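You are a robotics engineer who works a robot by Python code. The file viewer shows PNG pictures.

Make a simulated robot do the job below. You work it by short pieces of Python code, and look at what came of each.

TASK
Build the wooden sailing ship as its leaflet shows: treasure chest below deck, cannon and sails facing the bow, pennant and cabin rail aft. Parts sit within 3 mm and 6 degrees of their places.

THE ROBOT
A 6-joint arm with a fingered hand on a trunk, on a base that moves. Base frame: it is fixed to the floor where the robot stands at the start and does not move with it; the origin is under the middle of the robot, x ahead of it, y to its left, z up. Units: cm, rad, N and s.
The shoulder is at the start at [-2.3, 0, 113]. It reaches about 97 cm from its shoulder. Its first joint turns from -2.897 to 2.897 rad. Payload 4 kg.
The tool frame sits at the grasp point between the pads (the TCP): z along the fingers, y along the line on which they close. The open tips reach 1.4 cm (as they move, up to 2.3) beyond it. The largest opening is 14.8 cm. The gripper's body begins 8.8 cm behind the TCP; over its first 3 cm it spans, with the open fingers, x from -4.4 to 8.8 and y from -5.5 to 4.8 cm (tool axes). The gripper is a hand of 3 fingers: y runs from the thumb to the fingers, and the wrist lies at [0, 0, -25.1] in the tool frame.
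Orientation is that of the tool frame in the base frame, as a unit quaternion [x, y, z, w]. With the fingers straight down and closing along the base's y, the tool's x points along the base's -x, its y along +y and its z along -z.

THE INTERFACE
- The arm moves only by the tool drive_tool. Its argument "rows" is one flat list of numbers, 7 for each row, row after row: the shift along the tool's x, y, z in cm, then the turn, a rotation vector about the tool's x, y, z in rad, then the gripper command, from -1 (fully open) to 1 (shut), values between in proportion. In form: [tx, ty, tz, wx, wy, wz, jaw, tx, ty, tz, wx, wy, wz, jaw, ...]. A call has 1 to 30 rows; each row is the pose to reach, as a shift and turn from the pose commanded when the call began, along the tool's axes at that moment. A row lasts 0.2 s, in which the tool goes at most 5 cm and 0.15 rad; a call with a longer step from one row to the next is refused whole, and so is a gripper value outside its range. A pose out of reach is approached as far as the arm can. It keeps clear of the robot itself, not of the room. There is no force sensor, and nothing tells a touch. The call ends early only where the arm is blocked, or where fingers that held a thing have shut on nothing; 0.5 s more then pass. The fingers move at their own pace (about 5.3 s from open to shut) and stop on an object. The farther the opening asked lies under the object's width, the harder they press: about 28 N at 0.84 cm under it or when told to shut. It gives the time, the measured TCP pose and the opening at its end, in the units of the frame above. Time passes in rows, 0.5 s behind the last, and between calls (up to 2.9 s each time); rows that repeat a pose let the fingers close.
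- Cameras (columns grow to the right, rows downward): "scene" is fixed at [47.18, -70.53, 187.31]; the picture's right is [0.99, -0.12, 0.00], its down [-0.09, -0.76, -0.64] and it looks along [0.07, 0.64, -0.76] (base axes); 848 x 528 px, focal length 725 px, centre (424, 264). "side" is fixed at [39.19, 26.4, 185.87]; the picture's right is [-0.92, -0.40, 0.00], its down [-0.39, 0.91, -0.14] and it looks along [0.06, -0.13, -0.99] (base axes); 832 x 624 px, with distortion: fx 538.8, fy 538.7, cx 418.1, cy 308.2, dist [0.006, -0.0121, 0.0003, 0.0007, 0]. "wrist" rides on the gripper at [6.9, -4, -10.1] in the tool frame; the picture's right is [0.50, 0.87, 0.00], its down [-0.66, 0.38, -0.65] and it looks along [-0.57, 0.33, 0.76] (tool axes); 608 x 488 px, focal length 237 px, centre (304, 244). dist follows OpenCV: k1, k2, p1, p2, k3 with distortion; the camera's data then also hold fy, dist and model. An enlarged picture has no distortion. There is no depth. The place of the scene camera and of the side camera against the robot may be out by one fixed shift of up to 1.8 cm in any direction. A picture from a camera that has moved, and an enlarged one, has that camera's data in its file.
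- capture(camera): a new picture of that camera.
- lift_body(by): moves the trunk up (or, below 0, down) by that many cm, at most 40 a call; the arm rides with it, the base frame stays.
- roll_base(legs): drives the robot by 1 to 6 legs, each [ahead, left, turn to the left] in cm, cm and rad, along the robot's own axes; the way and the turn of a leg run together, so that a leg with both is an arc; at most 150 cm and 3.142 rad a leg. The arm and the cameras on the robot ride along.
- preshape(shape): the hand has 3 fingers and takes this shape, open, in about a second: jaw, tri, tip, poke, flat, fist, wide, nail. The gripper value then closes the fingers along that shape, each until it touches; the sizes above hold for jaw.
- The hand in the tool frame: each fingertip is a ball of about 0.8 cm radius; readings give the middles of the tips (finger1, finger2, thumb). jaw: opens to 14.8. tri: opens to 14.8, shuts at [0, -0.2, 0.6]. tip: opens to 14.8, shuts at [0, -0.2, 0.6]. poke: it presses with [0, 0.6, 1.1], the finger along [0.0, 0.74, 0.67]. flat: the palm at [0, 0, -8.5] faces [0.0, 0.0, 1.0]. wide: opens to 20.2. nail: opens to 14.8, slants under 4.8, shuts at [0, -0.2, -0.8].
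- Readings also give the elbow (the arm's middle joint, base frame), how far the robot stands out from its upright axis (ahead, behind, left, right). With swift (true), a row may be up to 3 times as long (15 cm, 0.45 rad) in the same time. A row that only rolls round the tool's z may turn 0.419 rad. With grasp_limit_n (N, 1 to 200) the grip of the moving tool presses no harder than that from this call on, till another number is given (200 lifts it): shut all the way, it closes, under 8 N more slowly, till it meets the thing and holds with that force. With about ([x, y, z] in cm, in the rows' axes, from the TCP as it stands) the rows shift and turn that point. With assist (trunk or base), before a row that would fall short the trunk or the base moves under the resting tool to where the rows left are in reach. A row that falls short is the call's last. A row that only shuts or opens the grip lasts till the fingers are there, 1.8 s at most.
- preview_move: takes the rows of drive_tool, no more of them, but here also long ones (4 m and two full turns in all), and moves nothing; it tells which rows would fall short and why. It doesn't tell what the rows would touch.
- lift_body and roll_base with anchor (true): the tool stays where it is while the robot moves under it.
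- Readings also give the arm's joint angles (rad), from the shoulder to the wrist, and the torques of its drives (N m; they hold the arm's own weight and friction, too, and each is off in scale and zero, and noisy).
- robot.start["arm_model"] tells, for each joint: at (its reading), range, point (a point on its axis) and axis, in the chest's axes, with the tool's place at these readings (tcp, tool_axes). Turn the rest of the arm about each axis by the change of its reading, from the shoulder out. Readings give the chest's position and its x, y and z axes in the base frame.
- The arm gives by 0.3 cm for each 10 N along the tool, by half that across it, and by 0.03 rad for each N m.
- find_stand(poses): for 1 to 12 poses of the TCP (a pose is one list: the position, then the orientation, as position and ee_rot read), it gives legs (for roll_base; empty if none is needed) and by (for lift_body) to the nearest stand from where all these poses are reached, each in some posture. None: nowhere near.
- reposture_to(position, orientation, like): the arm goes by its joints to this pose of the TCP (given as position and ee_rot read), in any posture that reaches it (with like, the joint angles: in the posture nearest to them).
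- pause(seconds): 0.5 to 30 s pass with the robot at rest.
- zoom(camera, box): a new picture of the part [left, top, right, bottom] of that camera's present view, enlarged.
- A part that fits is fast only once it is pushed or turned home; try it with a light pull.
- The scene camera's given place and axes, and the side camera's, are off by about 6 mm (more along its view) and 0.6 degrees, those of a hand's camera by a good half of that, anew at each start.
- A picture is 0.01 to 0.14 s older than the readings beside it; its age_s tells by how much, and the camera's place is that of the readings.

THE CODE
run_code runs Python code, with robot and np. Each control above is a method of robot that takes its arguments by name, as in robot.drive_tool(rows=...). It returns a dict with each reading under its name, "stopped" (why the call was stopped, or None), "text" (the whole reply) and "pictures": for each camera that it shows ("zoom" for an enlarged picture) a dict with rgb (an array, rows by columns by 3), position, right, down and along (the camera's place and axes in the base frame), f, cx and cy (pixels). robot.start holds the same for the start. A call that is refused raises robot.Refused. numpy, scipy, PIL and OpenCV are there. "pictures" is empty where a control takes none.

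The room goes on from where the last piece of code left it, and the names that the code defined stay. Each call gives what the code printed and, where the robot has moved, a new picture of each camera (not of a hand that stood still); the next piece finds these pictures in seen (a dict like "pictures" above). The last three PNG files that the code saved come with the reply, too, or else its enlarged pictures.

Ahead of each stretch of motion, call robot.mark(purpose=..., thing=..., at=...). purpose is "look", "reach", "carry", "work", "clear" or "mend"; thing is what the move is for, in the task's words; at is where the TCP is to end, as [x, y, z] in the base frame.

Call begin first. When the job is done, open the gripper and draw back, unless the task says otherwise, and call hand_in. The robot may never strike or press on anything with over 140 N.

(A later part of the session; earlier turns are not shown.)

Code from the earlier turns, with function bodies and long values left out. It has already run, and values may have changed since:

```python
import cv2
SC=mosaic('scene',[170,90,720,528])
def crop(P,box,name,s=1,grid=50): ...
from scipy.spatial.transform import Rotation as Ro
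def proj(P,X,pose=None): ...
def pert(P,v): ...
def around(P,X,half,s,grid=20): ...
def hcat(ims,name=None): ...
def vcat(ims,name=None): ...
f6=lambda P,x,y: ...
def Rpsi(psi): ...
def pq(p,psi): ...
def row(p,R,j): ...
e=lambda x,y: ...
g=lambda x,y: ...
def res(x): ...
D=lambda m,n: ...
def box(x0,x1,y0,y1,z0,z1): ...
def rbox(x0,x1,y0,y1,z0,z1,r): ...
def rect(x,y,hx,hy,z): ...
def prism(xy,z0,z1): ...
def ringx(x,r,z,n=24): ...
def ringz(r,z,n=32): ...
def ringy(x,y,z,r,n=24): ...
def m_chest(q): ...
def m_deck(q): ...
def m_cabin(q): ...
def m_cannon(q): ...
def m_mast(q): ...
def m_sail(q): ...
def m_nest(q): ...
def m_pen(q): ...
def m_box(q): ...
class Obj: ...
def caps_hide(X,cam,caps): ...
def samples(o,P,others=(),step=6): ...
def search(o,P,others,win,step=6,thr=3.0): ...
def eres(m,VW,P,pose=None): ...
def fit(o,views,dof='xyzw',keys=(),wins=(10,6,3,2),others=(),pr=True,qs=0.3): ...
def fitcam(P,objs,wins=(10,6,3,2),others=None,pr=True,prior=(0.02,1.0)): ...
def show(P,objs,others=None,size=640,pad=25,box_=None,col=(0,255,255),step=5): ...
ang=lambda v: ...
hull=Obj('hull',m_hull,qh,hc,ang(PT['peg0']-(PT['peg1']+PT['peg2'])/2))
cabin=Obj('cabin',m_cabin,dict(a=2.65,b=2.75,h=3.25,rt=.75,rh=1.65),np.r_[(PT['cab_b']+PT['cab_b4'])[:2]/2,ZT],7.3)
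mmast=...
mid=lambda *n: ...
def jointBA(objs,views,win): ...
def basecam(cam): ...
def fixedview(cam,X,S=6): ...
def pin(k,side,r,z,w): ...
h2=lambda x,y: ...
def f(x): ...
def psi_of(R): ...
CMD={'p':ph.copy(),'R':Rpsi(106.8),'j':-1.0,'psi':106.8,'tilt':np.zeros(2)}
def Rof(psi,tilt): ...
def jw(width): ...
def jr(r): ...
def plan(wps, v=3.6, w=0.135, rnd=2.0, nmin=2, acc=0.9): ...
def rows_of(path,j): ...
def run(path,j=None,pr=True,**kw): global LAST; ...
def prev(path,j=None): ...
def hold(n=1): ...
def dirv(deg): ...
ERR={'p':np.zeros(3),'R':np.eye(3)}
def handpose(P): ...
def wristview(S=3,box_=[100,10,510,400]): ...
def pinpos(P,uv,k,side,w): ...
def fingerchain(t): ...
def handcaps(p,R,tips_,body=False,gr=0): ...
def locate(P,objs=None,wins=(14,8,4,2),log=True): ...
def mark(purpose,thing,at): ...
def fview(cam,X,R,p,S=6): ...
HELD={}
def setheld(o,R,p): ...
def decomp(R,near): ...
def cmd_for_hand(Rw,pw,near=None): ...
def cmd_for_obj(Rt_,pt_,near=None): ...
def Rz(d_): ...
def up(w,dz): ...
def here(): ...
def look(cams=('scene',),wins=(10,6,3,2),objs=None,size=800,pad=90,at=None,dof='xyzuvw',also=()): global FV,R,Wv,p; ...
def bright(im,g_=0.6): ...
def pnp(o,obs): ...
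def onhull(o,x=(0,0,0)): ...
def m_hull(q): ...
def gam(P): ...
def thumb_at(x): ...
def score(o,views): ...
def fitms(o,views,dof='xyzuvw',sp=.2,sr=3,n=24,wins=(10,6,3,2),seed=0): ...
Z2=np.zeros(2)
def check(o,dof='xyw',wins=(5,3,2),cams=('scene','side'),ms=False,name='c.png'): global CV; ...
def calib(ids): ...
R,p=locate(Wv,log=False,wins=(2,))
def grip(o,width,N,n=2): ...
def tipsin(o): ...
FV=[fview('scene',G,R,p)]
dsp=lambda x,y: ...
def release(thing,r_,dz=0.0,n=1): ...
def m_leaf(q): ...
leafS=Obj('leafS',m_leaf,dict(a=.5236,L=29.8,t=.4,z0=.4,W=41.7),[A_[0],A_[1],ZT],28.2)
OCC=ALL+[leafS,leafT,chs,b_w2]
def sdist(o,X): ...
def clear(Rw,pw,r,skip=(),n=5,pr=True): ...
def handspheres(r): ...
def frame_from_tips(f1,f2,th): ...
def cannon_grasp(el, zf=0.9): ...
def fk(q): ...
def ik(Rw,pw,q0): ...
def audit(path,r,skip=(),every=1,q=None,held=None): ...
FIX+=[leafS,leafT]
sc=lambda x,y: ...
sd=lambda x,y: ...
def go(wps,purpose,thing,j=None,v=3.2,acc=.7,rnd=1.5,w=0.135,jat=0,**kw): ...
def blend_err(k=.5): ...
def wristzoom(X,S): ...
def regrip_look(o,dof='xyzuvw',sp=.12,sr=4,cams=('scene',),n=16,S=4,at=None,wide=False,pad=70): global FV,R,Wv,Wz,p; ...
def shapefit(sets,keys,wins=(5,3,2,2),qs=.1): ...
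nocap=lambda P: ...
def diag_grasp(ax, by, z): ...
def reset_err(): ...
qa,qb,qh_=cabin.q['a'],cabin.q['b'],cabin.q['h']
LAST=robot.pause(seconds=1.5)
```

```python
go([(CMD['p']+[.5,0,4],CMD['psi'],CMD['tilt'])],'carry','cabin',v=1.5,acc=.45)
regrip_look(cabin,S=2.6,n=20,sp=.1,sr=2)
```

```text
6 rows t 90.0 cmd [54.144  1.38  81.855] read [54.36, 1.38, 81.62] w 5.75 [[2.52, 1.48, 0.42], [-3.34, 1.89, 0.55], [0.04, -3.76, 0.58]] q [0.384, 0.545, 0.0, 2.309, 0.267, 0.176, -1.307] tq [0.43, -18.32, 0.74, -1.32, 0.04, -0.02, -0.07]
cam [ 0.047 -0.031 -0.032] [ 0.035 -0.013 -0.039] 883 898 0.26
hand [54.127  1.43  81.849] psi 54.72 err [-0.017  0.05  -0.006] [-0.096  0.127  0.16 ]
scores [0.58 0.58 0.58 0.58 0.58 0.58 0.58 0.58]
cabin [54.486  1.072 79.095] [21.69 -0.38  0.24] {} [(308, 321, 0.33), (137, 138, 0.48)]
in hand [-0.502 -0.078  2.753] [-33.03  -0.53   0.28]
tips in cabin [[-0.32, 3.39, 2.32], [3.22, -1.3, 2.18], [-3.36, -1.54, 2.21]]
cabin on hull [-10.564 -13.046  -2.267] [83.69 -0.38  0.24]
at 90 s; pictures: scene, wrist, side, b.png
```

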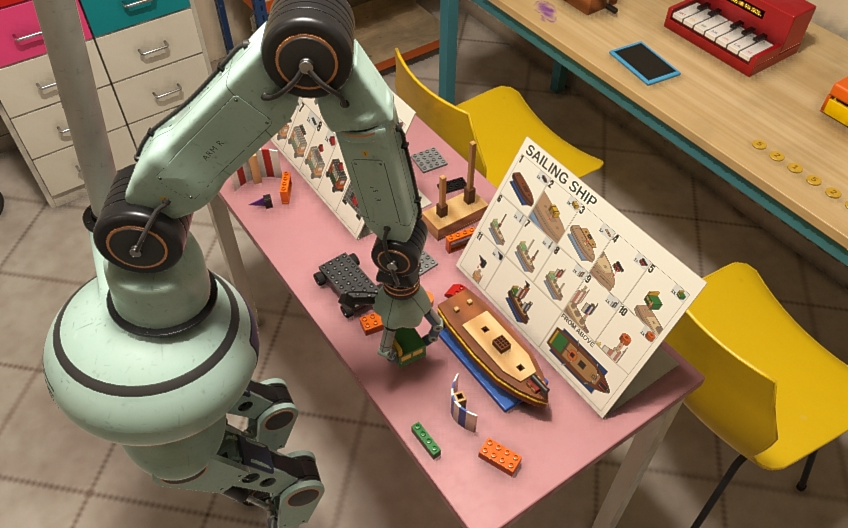

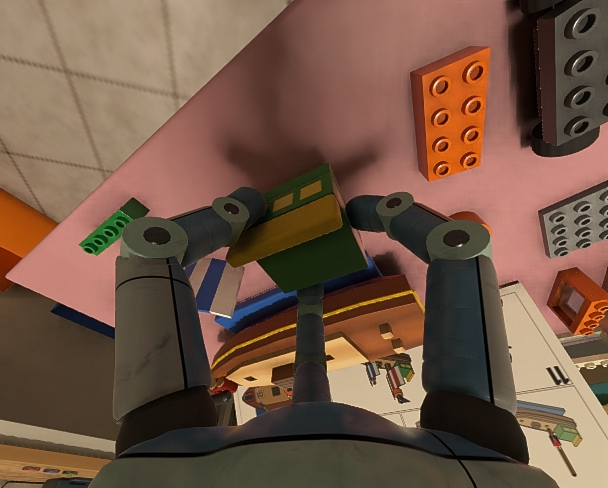

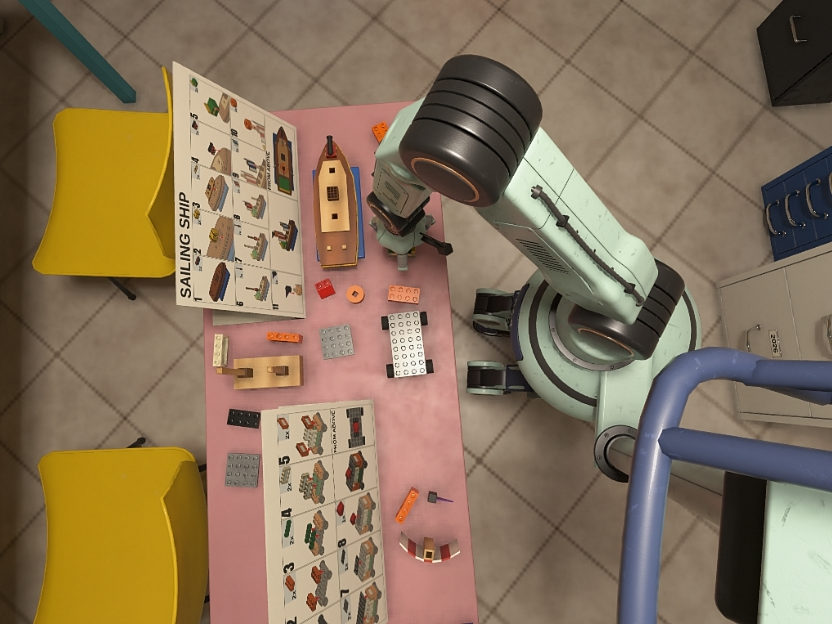

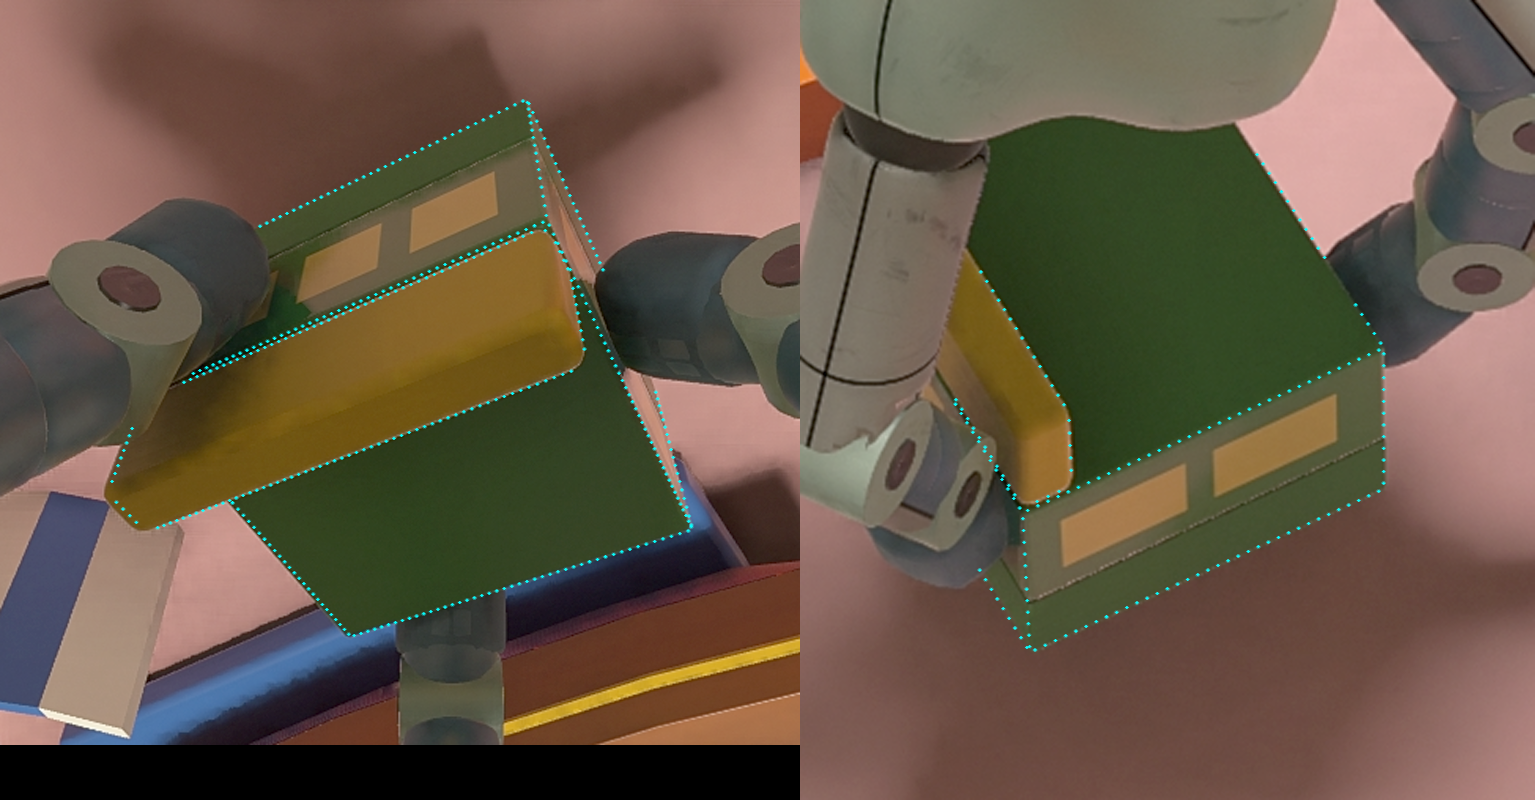

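```python
reset_err()
tg=cmd_for_obj(hull.R,hull.w([-11,0,1.5]),-29); h0=here()
wps=[(h0[0]+[1.5,.5,5.8],h0[1]-18,h0[2]),(tg[0]+[-1.5,-.8,2.4],tg[1]+5,tg[2]),tg]
path=plan(wps,v=2.4,acc=.5,rnd=1.0); audit(path,3.8,[cabin],2,held=cabin);
# metric view of the leaflet
ql=leafS.q; u_,v_=np.meshgrid(np.arange(0,17,.01),np.arange(7.5,0.5,-.01))
XX=leafS.w(np.stack([v_*np.sin(ql['a']),17.5-u_,ql['z0']+v_*np.cos(ql['a'])],-1)); uv=proj(SC,XX).astype(np.float32)
LM=cv2.remap(SC['rgb'],uv[...,0],uv[...,1],cv2.INTER_CUBIC); crop(dict(rgb=LM),[0,150,850,560],'a.png',2.3,20); crop(dict(rgb=LM),[800,150,1650,560],'b.png',2.3,20);
```

```text
0 [54.2  1.4 82.1 53.8] [ 0.38  0.54  2.31  0.26  0.19 -1.28] [(3.52, 'hull', 'f21'), (4.59, 'deck', 'f2j')] (5.83, 'b_p')
2 [54.7  1.6 83.9 48.1] [ 0.38  0.49  2.3   0.2   0.24 -1.12] [(3.66, 'hull', 'f2j'), (4.66, 'deck', 'f21')] (5.59, 'hull')
4 [55.7  1.9 87.3 36.7] [ 0.37  0.4   2.27  0.14  0.35 -0.84] [(4.51, 'hull', 'f20'), (5.08, 'deck', 'f20')] (4.14, 'hull')
6 [57.8  3.1 87.7 22.1] [ 0.34  0.42  2.21  0.11  0.4  -0.53] [(4.38, 'deck', 'f20'), (4.97, 'hull', 'f20')] (3.27, 'deck')
8 [60.   4.4 87.8  7.5] [ 0.31  0.45  2.14  0.1   0.44 -0.23] [(4.07, 'hull', 'f10'), (4.45, 'deck', 'f20')] (2.81, 'hull')
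10 [62.1  5.6 87.9 -7.1] [0.28 0.48 2.06 0.08 0.49 0.07] [(4.11, 'hull', 'f10'), (4.52, 'deck', 'f20')] (2.99, 'hull')
12 [ 64.2   6.8  87.9 -21.1] [0.25 0.51 1.98 0.07 0.53 0.34] [(4.1, 'hull', 'f10'), (4.51, 'deck', 'f20')] (3.2, 'deck')
14 [ 65.7   7.6  86.4 -27.4] [0.24 0.57 1.93 0.07 0.53 0.47] [(2.92, 'hull', 'f10'), (2.98, 'deck', 'f20')] (1.66, 'deck')
16 [ 66.1   7.9  85.6 -29. ] [0.23 0.59 1.91 0.07 0.53 0.51] [(2.21, 'deck', 'f20'), (2.8, 'hull', 'f10')] (0.89, 'deck')
at 90 s; pictures: a.png, b.png
```

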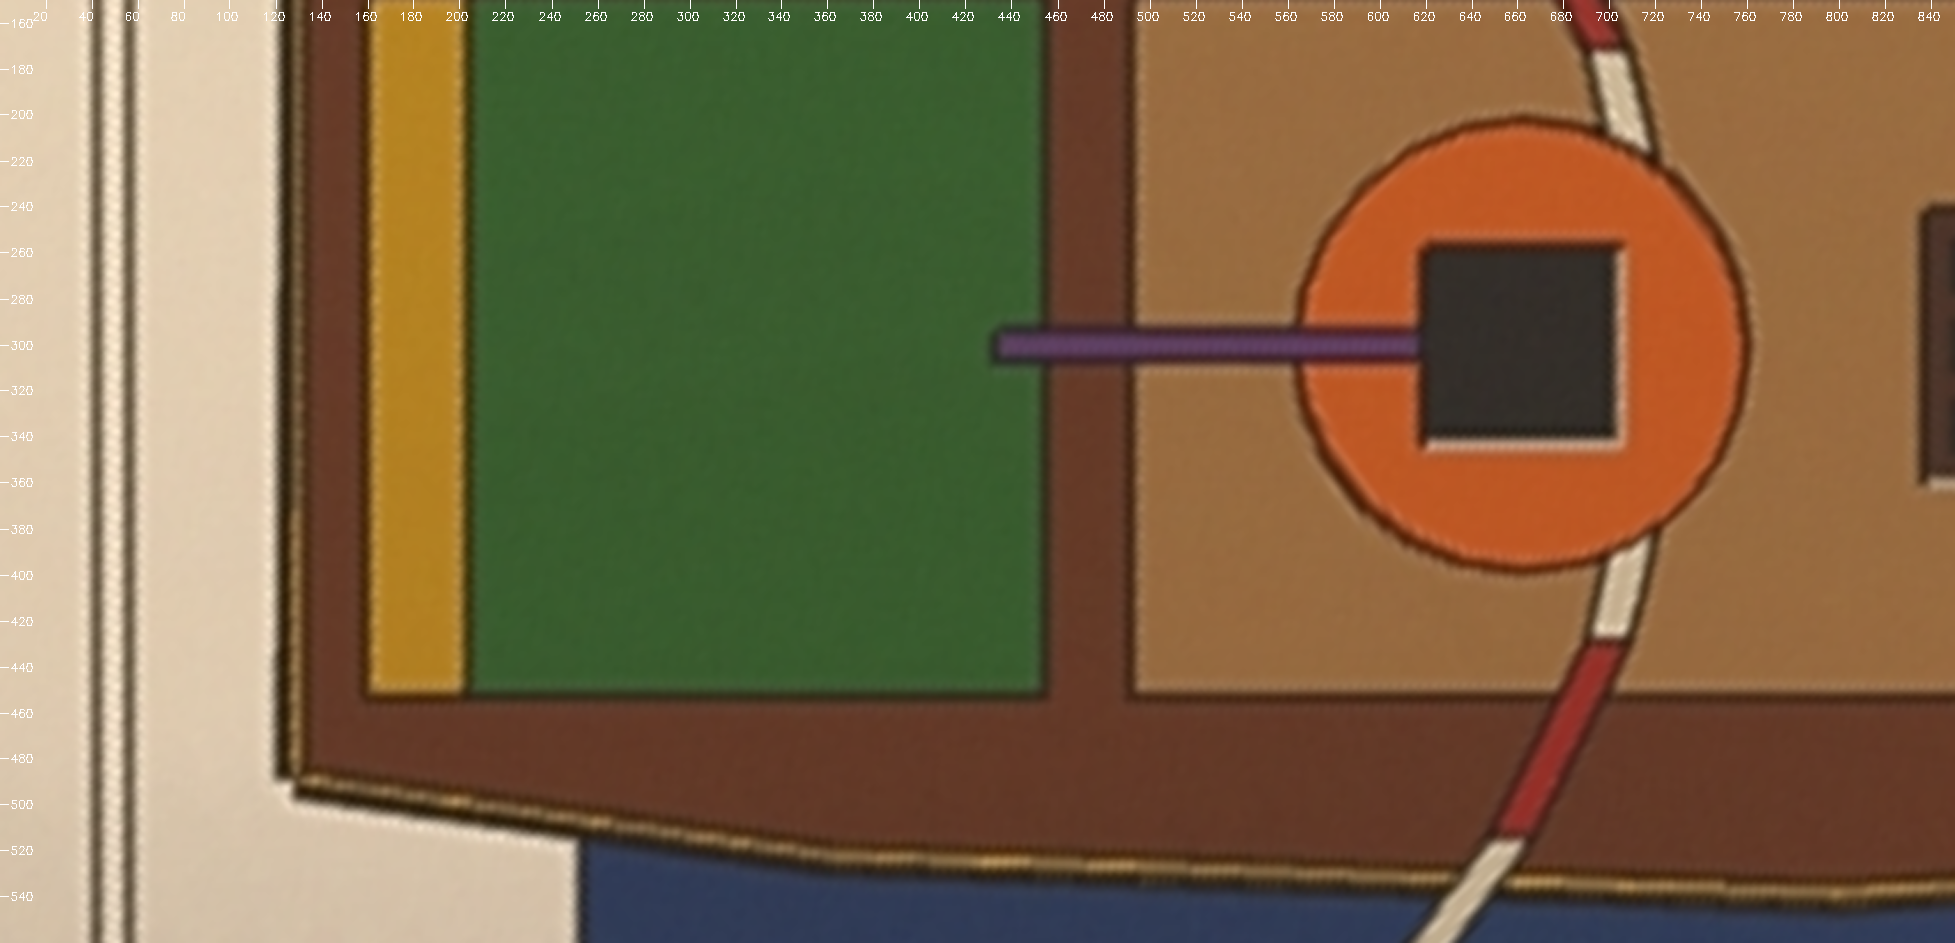

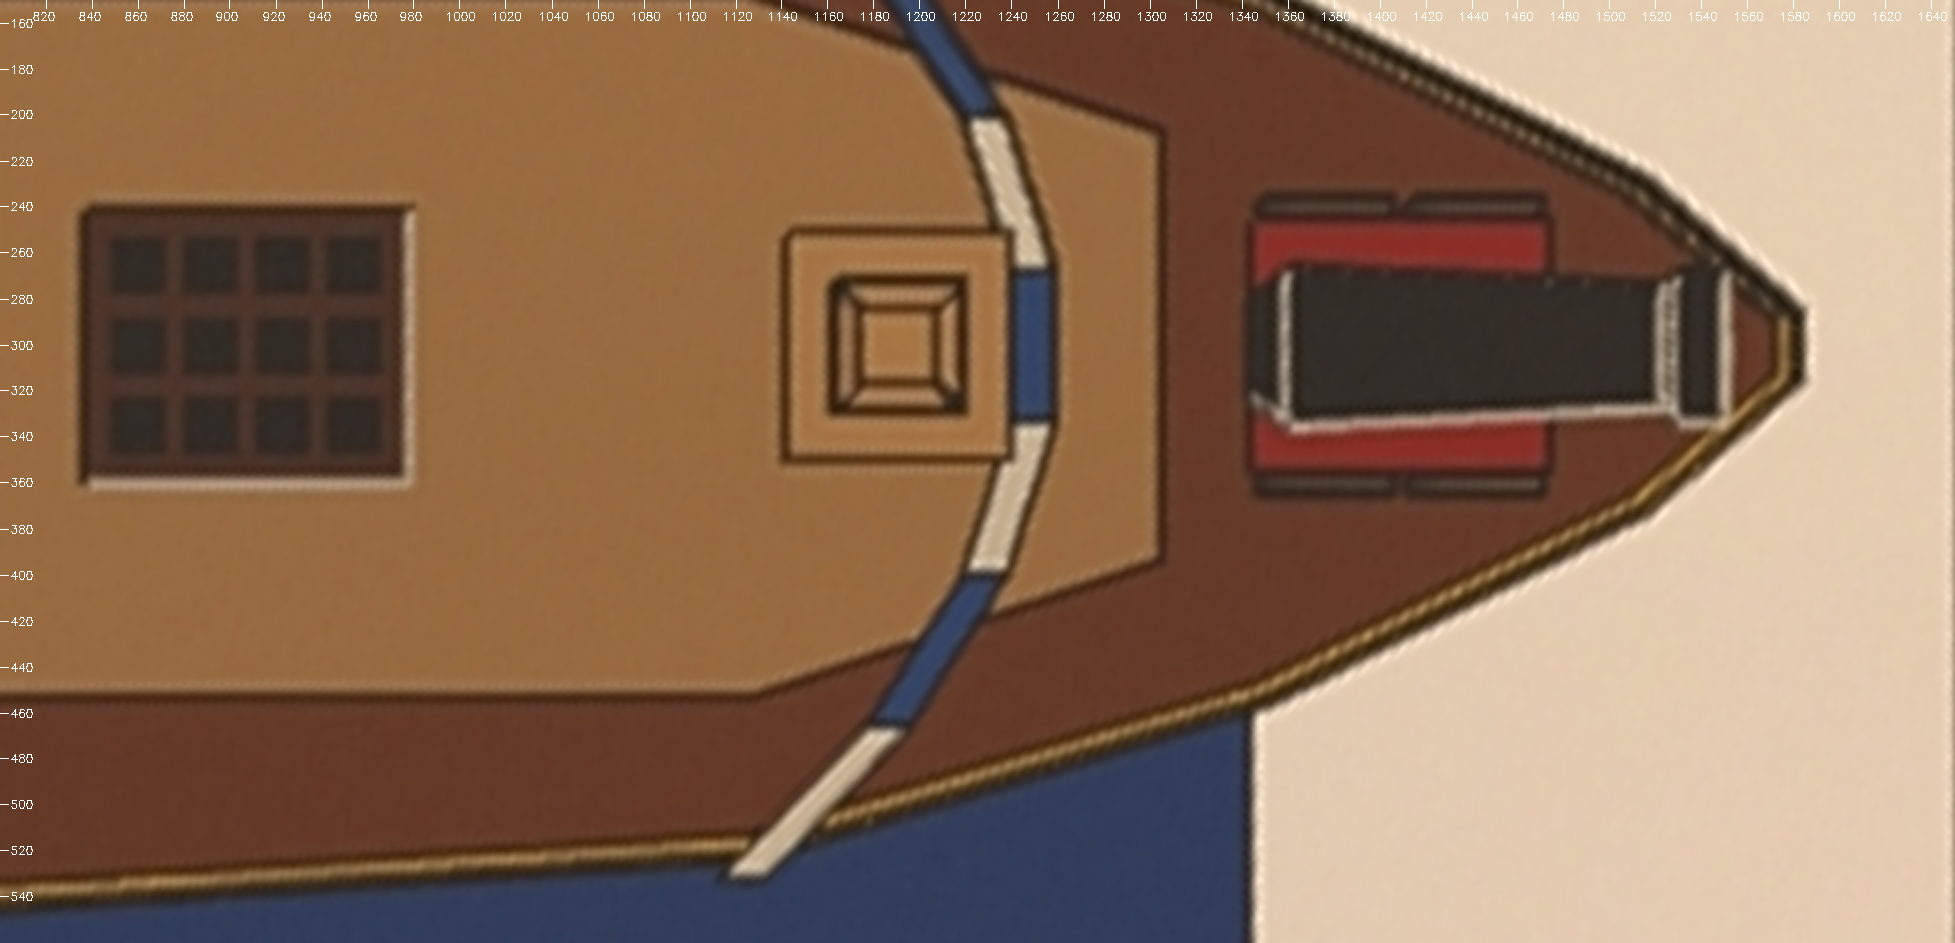

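```python
go(wps,'carry','cabin',v=2.4,acc=.5,rnd=1.0)
regrip_look(cabin,S=2.6,n=20,sp=.1,sr=2,cams=('scene','side'))
```

```text
17 rows t 93.7 cmd [66.137  7.875 85.595] read [66.33, 8.06, 85.43] w 5.74 [[2.52, 1.48, 0.42], [-3.34, 1.89, 0.55], [0.04, -3.76, 0.58]] q [0.23, 0.592, 0.0, 1.915, 0.068, 0.515, 0.51] tq [0.16, -22.54, 0.75, -2.96, -0.03, -0.04, -0.11]
cam [-0.043 -0.191  0.063] [-0.018  0.056 -0.079] 1131 1139 0.23
hand [66.163  8.013 85.543] psi -28.91 err [ 0.025  0.138 -0.052] [-0.043 -0.191  0.063]
scores [0.57 0.57 0.57 0.57 0.57 0.57 0.57 0.57]
cabin [65.772  7.653 82.824] [-62.43  -0.03  -0.54] {} [(284, 320, 0.4), (155, 156, 0.51), (52, 56, 1.1)]
in hand [-0.509 -0.148  2.72 ] [-33.52  -0.43  -0.4 ]
tips in cabin [[-0.3, 3.41, 2.33], [3.28, -1.25, 2.14], [-3.3, -1.55, 2.15]]
cabin on hull [-11.079   0.008   1.462] [-0.42 -0.03 -0.54]
at 94 s; pictures: scene, wrist, side
```

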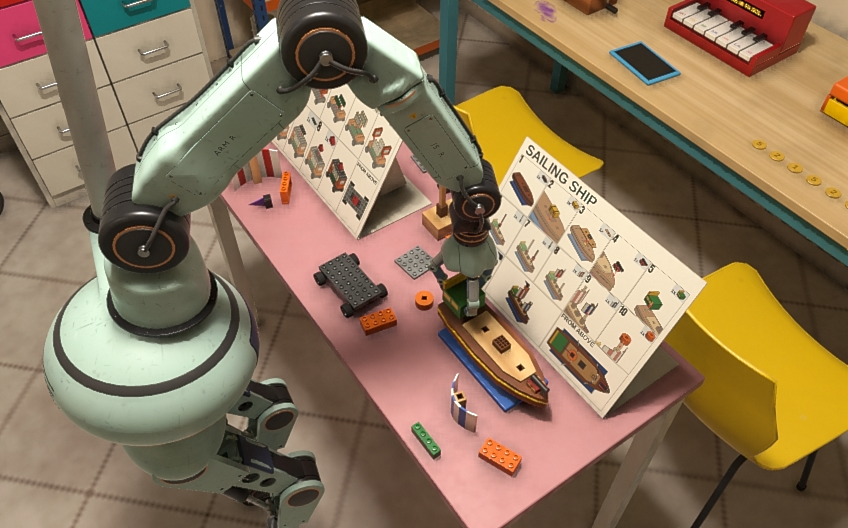

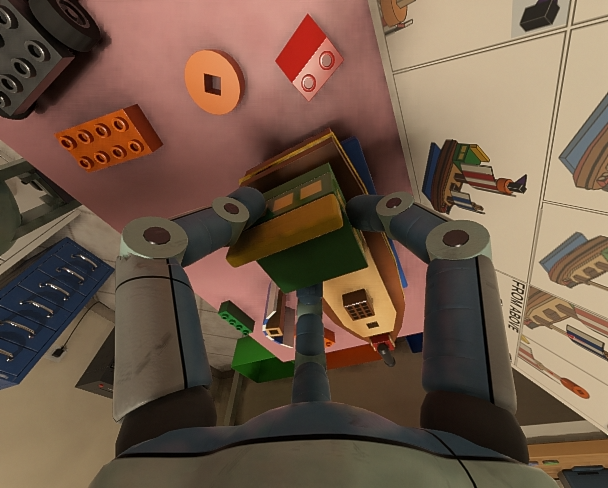

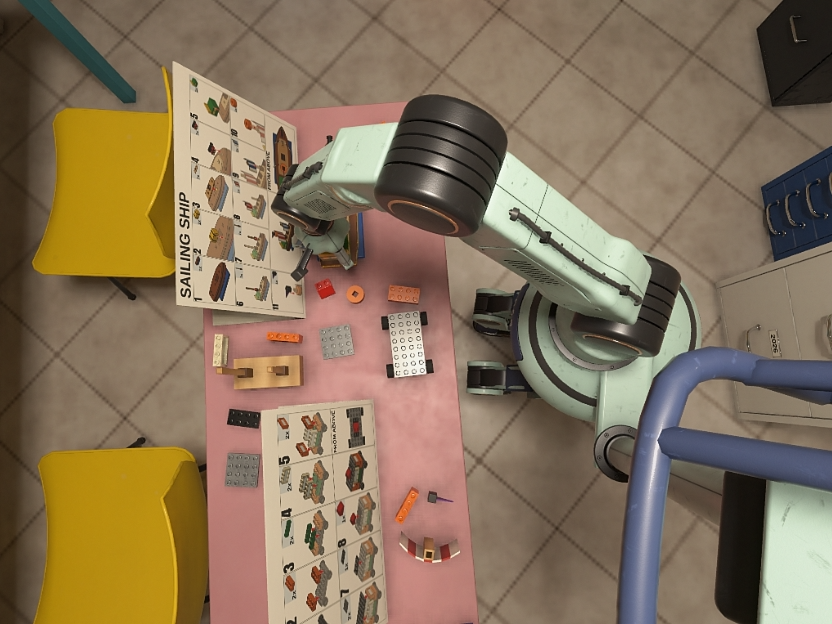

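```python
def blend_err(k=.5): ERR['p']=ERR['p']*(1-k)+k*np.array([.01,.1,.02]); ERR['R']=Ro.from_rotvec(Ro.from_matrix(ERR['R']).as_rotvec()*(1-k)).as_matrix()
blend_err(.3); tg=cmd_for_obj(hull.R,hull.w([-11,0,0.02]))
go([up(tg,1.25),tg],'carry','cabin',v=.35,acc=.15,rnd=.05,w=.03)
regrip_look(cabin,S=2.6,n=20,sp=.15,sr=2,cams=('scene',))
```

```text
7 rows t 95.5 cmd [66.146  7.803 84.136] read [66.33, 7.93, 83.97] w 5.73 [[2.52, 1.48, 0.42], [-3.34, 1.89, 0.55], [0.04, -3.76, 0.58]] q [0.236, 0.623, 0.0, 1.915, 0.093, 0.483, 0.471] tq [0.36, -21.81, 0.58, -2.78, -0.1, -0.03, -0.03]
cam [0.244 0.279 0.11 ] [ 0.027 -0.067  0.072] 1179 1195 0.24
hand [66.16   7.908 84.14 ] psi -28.38 err [0.013 0.105 0.004] [0.214 0.145 0.154]
scores [0.63 0.63 0.63 0.63 0.63 0.63 0.63 0.63]
cabin [65.783  7.597 81.418] [-61.89   0.69   0.13] {} [(296, 320, 0.31), (149, 151, 0.46)]
in hand [-0.484 -0.16   2.719] [-33.51  -0.09  -0.14]
tips in cabin [[-0.29, 3.4, 2.31], [3.29, -1.25, 2.16], [-3.29, -1.56, 2.14]]
cabin on hull [-11.024  -0.008   0.056] [0.12 0.69 0.13]
at 96 s; pictures: scene, wrist, side, b.png
```

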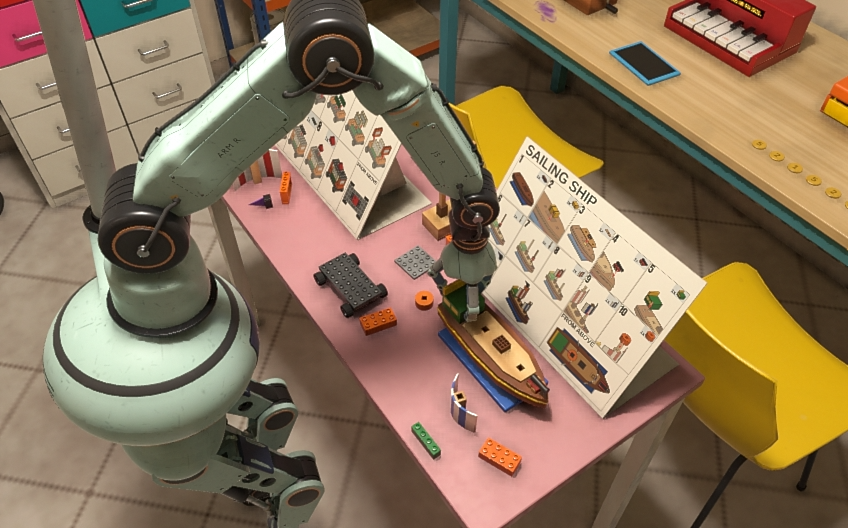

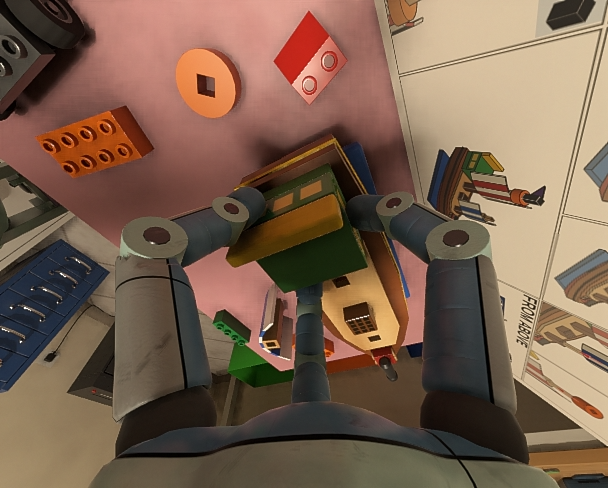

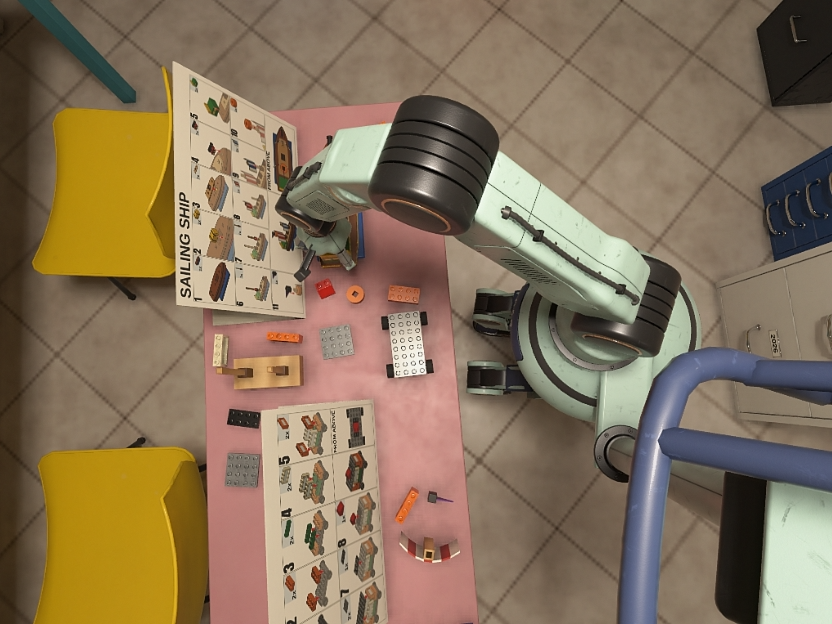

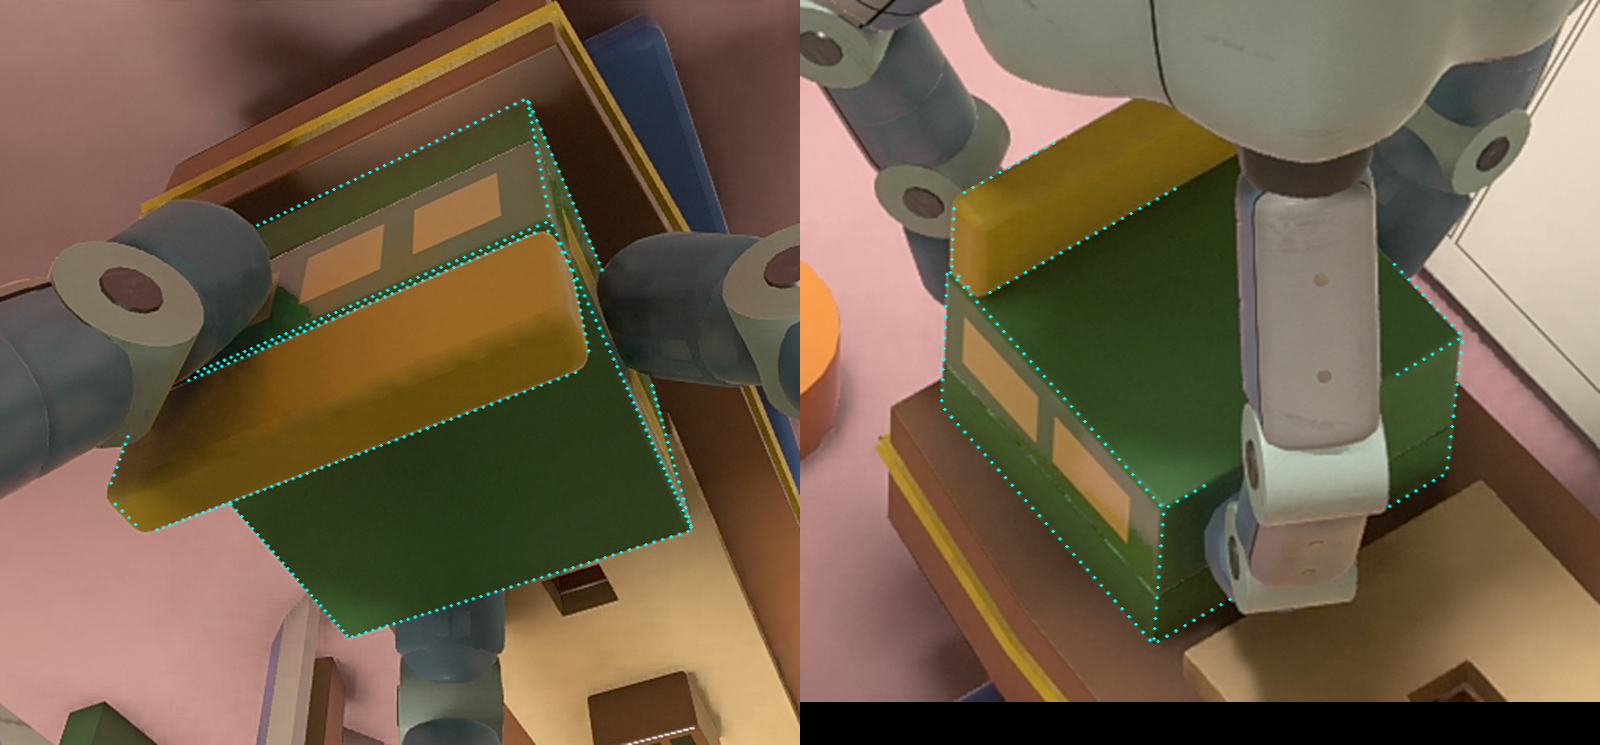

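```python
release('cabin',4.9); cabin.p[2]=hull.p[2]; cabin.R=hull.R.copy(); FIX.append(cabin); reset_err()
tipsin(cabin)
def mast_grasp(o,z,ps=0): return o.R@Rpsi(ps),o.w(0.12*dirv(ps)+[0,0,z+.6])
Rg,pg=mast_grasp(mmast,10.2)
tg=cmd_for_hand(Rg,pg,27); h0=here()
wps=[up(h0,5.5),(np.array([64.5,20,96]),h0[1]+25,Z2),(tg[0]+[-2.5,-3.5,11.5],tg[1],Z2),up(tg,9),tg]
path=plan(wps,v=3.0,acc=.5,rnd=1.1); audit(path[:8],4.9,[],2); audit(path,2.5,[],1);
```

```text
1 rows t 96.9 cmd [66.146  7.803 84.136] read [66.34, 7.93, 83.98] w 8.14 [[4.18, 2.4, 0.59], [-4.28, 2.35, 0.6], [-0.02, -4.88, 0.64]] q [0.236, 0.621, 0.0, 1.915, 0.093, 0.483, 0.473] tq [0.78, -21.67, 0.59, -2.91, -0.04, -0.01, -0.06]
tips in cabin [[-0.42, 5.29, 2.22], [4.22, -1.78, 2.11], [-4.16, -2.24, 2.18]]
0 [ 66.1   7.8  84.4 -28.5] [0.24 0.61 1.91 0.09 0.49 0.48] [(0.67, 'cabin', 'th0'), (0.96, 'deck', 'f20')] 
2 [ 66.1   7.8  86.3 -28.5] [0.24 0.57 1.92 0.08 0.53 0.49] [(0.67, 'cabin', 'th0'), (2.86, 'deck', 'f20')] 
4 [ 66.1   8.4  89.7 -27.3] [0.23 0.5  1.92 0.07 0.6  0.49] [(2.52, 'cabin', 'th0'), (6.3, 'deck', 'f20')] 
6 [ 65.4  13.   92.4 -17.8] [0.13 0.44 1.91 0.04 0.65 0.45] [(4.61, 'cabin', 'f20'), (8.07, 'leafS', 'f10')] 
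7 [ 65.1  15.5  93.7 -12.7] [0.07 0.42 1.9  0.02 0.69 0.43] [(5.72, 'cabin', 'f20'), (8.06, 'leafS', 'f10')] 
0 [ 66.1   7.8  84.4 -28.5] [0.24 0.61 1.91 0.09 0.49 0.48] [(-1.37, 'cabin', 'f20'), (0.98, 'deck', 'f20')] 
1 [ 66.1   7.8  85.1 -28.5] [0.24 0.6  1.92 0.08 0.5  0.48] [(-1.1, 'cabin', 'f20'), (1.51, 'hull', 'f10')] 
2 [ 66.1   7.8  86.3 -28.5] [0.24 0.57 1.92 0.08 0.53 0.49] [(-1.19, 'cabin', 'th0'), (2.51, 'hull', 'f10')] 
3 [ 66.1   7.8  87.9 -28.5] [0.24 0.54 1.92 0.08 0.56 0.49] [(0.02, 'cabin', 'th0'), (4.12, 'hull', 'f20')] 
4 [ 66.1   8.4  89.7 -27.3] [0.23 0.5  1.92 0.07 0.6  0.49] [(1.8, 'cabin', 'th0'), (5.91, 'hull', 'f20')] 
5 [ 65.8  10.5  91.  -23. ] [0.18 0.47 1.92 0.05 0.62 0.47] [(3.29, 'cabin', 'f10'), (7.24, 'hull', 'f20')] 
6 [ 65.4  13.   92.4 -17.8] [0.13 0.44 1.91 0.04 0.65 0.45] [(4.41, 'cabin', 'f20'), (8.56, 'hull', 'f20')] 
7 [ 65.1  15.5  93.7 -12.7] [0.07 0.42 1.9  0.02 0.69 0.43] [(6.1, 'cabin', 'f20'), (9.4, 'leafS', 'f1j')] 
8 [64.8 18.1 95.  -7.5] [0.02 0.4  1.88 0.01 0.72 0.41] [(8.4, 'cabin', 'f20'), (9.38, 'leafS', 'f1j')] 
9 [64.8 20.6 96.2 -2.2] [-0.04  0.4   1.85 -0.01  0.77  0.37] [(8.46, 'mmast', 'f11'), (9.12, 'leafS', 'f1j')] 
10 [65.6 23.1 97.2  3.5] [-0.08  0.42  1.78 -0.01  0.82  0.32] [(7.05, 'mmast', 'f1j'), (8.61, 'leafS', 'f1j')] 
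11 [66.5 25.6 98.1  9.2] [-0.12  0.44  1.7  -0.02  0.87  0.26] [(6.39, 'mmast', 'f1j'), (7.97, 'leafT', 'cam')] 
12 [67.5 28.2 99.1 15. ] [-0.16  0.47  1.62 -0.02  0.93  0.2 ] [(5.72, 'mmast', 'f10'), (7.3, 'leafS', 'f2j')] 
13 [ 68.4  30.7 100.   20.7] [-0.19  0.51  1.52 -0.03  0.99  0.14] [(5.07, 'mmast', 'f10'), (6.31, 'leafS', 'f2j')] 
14 [ 69.4  33.2 100.7  25.9] [-0.22  0.55  1.42 -0.03  1.04  0.08] [(4.23, 'mmast', 'f10'), (6.02, 'leafS', 'f2j')] 
15 [70.7 35.3 99.8 27.1] [-0.24  0.62  1.32 -0.03  1.07  0.08] [(3.19, 'mmast', 'f10'), (5.29, 'leafS', 'f21')] 
16 [71.8 36.8 98.  27.1] [-0.26  0.69  1.25 -0.04  1.08  0.09] [(2.0, 'mmast', 'f10'), (5.03, 'leafS', 'f2j')] 
17 [71.9 37.  95.5 27.1] [-0.26  0.73  1.26 -0.04  1.04  0.09] [(0.84, 'mmast', 'f10'), (4.69, 'leafT', 'cam')] 
18 [71.9 37.  93.4 27.1] [-0.25  0.75  1.27 -0.04  1.    0.09] [(0.84, 'mmast', 'f10'), (3.18, 'leafT', 'cam')] 
19 [71.9 37.  91.7 27.1] [-0.25  0.78  1.28 -0.04  0.97  0.1 ] [(0.84, 'mmast', 'f10'), (2.4, 'leafT', 'cam')] 
20 [71.9 37.  90.5 27.1] [-0.25  0.79  1.28 -0.04  0.94  0.1 ] [(0.84, 'mmast', 'f10'), (2.19, 'leafT', 'cam')] 
21 [71.9 37.  89.8 27.1] [-0.25  0.81  1.28 -0.04  0.93  0.1 ] [(0.84, 'mmast', 'f10'), (2.22, 'leafT', 'cam')] 
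22 [71.9 37.  89.6 27.1] [-0.25  0.81  1.28 -0.04  0.93  0.1 ] [(0.84, 'mmast', 'f10'), (2.25, 'leafT', 'cam')]
at 97 s; pictures: scene, wrist, side
```

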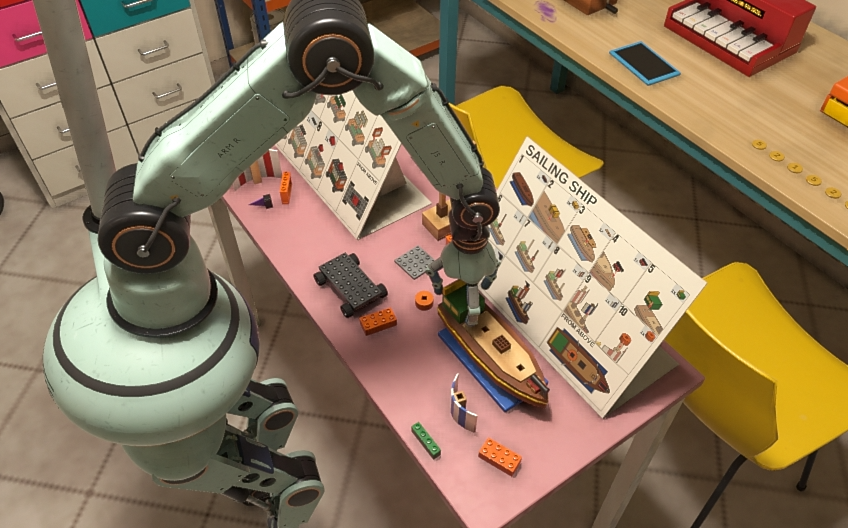

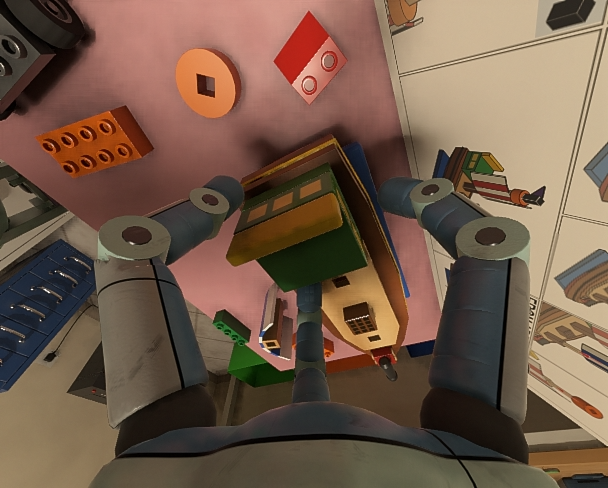

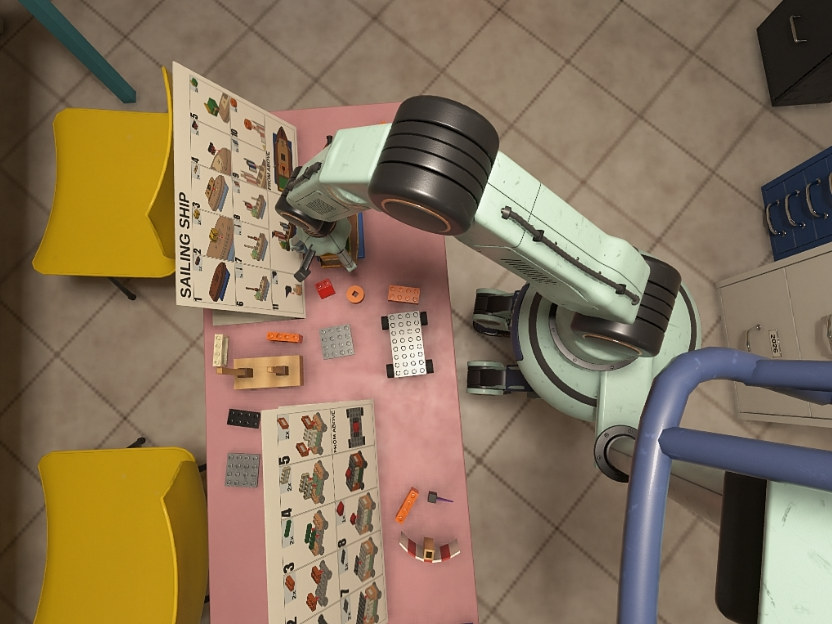

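```python
import inspect
print([o.name for o in FIX])
go(wps,'reach','tall mast',jr(2.5),v=3.0,acc=.5,rnd=1.1,jat=6)
look(at=mmast.w([0,0,6]))
tipsin(mmast)
```

```text
['hull', 'mmast', 'fmast', 'rsail', 'bsail', 'nest', 'pen', 'b_o', 'b_p', 'b_g', 'b_gp', 'b_gq', 'b_w', 'block', 'chest', 'b_w2', 'leafS', 'leafT', 'deck', 'cannon', 'cabin']
23 rows t 101.8 cmd [71.905 37.013 89.566] read [72.06, 37.15, 89.34] w 3.42 [[2.23, 1.2, 0.51], [-2.17, 1.28, 0.61], [0.01, -2.54, 0.62]] q [-0.255, 0.812, 0.0, 1.285, -0.042, 0.923, 0.098] tq [-0.49, -27.42, 0.75, -4.05, -0.02, -0.08, -0.11]
cam [-0.077  0.054  0.012] [-0.064  0.034 -0.118] 1035 1113 0.17
hand [71.832 37.126 89.467] psi 27.1 err [-0.073  0.112 -0.099] [-0.077  0.054  0.012]
tips in mmast [[1.26, 2.28, 10.17], [1.35, -2.12, 10.07], [-2.48, 0.06, 10.06]]
at 102 s; pictures: scene, wrist, side, b.png
```

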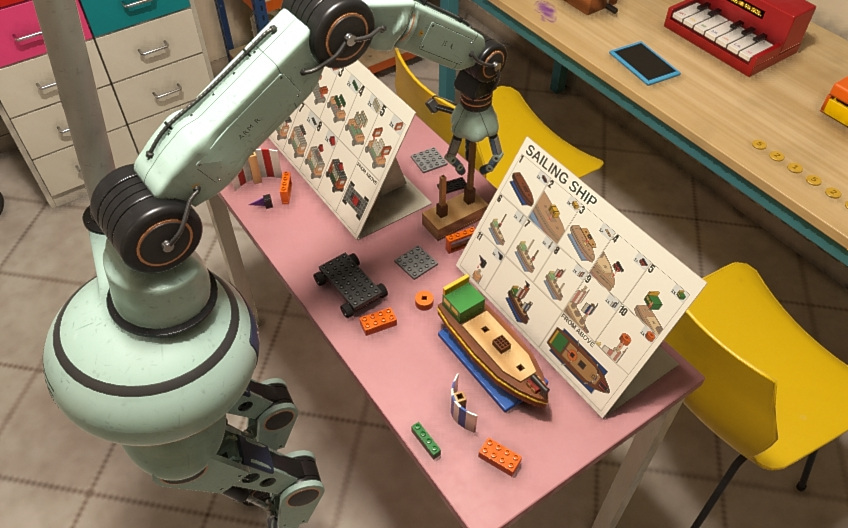

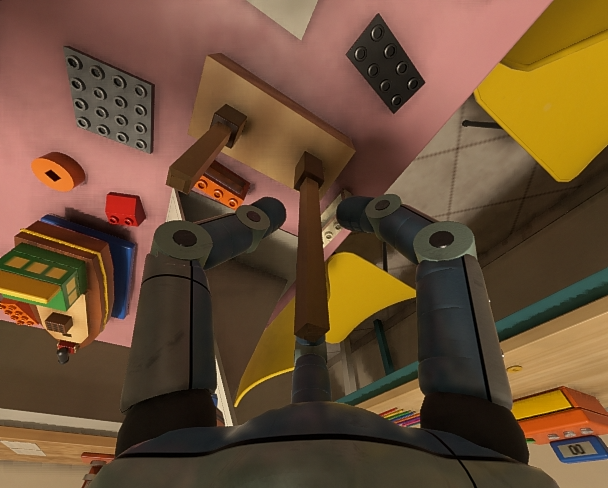

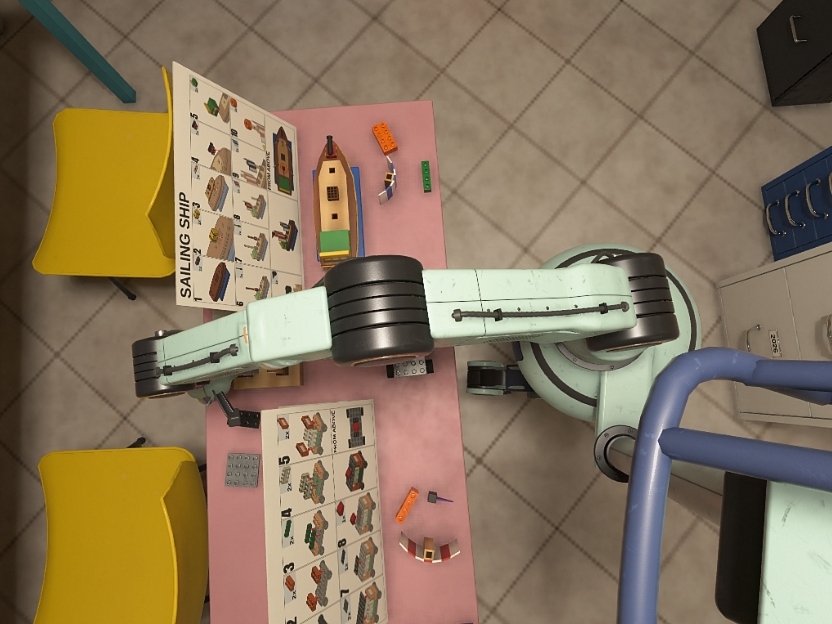

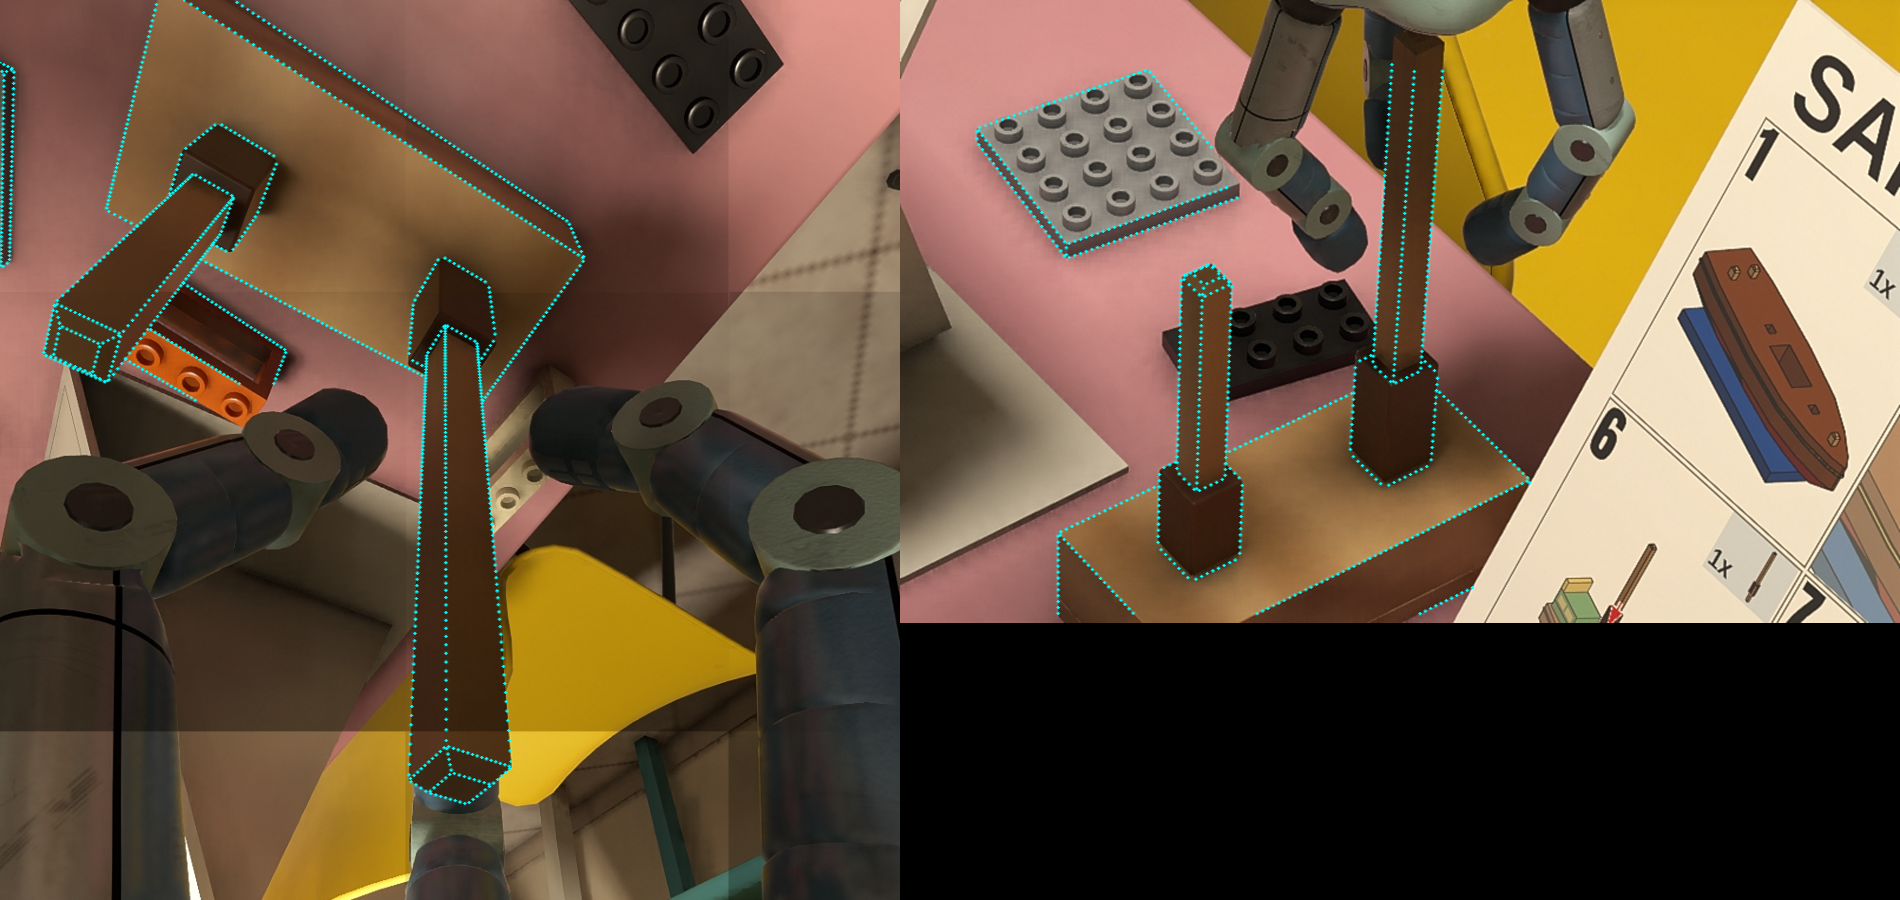

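```python
mark('reach','tall mast',CMD['p'])
r_=grip(mmast,0.2,11,n=3)
regrip_look(mmast,'xyuvw',sp=.05,sr=1.5,S=0,n=8,at=[0,0,6])
```

```text
in hand [-0.045 -0.05  10.681] [-0.01 -0.08  0.04]
3 rows t 104.1 cmd [71.905 37.013 89.566] read [72.08, 37.14, 89.38] w 0.79 [[1.16, 0.49, 0.42], [-0.84, 0.25, 0.54], [0.07, -0.66, 0.28]] q [-0.255, 0.81, 0.0, 1.286, -0.044, 0.922, 0.098] tq [-0.55, -26.9, 0.66, -4.25, 0.01, 0.04, -0.04]
cam [ 0.036 -0.062  0.01 ] [ 0.002 -0.014  0.015] 874 884 0.16
hand [71.846 37.119 89.488] psi 27.11 err [-0.059  0.106 -0.079] [-0.041 -0.008  0.022]
scores [0.29 0.14 0.14 0.13 0.13 0.12 0.1  0.1 ]
mmast [71.851 37.336 78.807] [25.68  1.59  1.17] {} [(100, 287, 0.51), (120, 148, 0.14)]
in hand [ 0.198  0.104 10.681] [-1.43  1.59  1.21]
tips in mmast [[0.08, 1.19, 10.24], [-0.11, -0.82, 10.16], [-1.05, 0.07, 10.38]]
mmast on hull [-34.436  19.308  -2.555] [87.69  1.59  1.17]
at 104 s; pictures: scene, wrist, side, b.png
```

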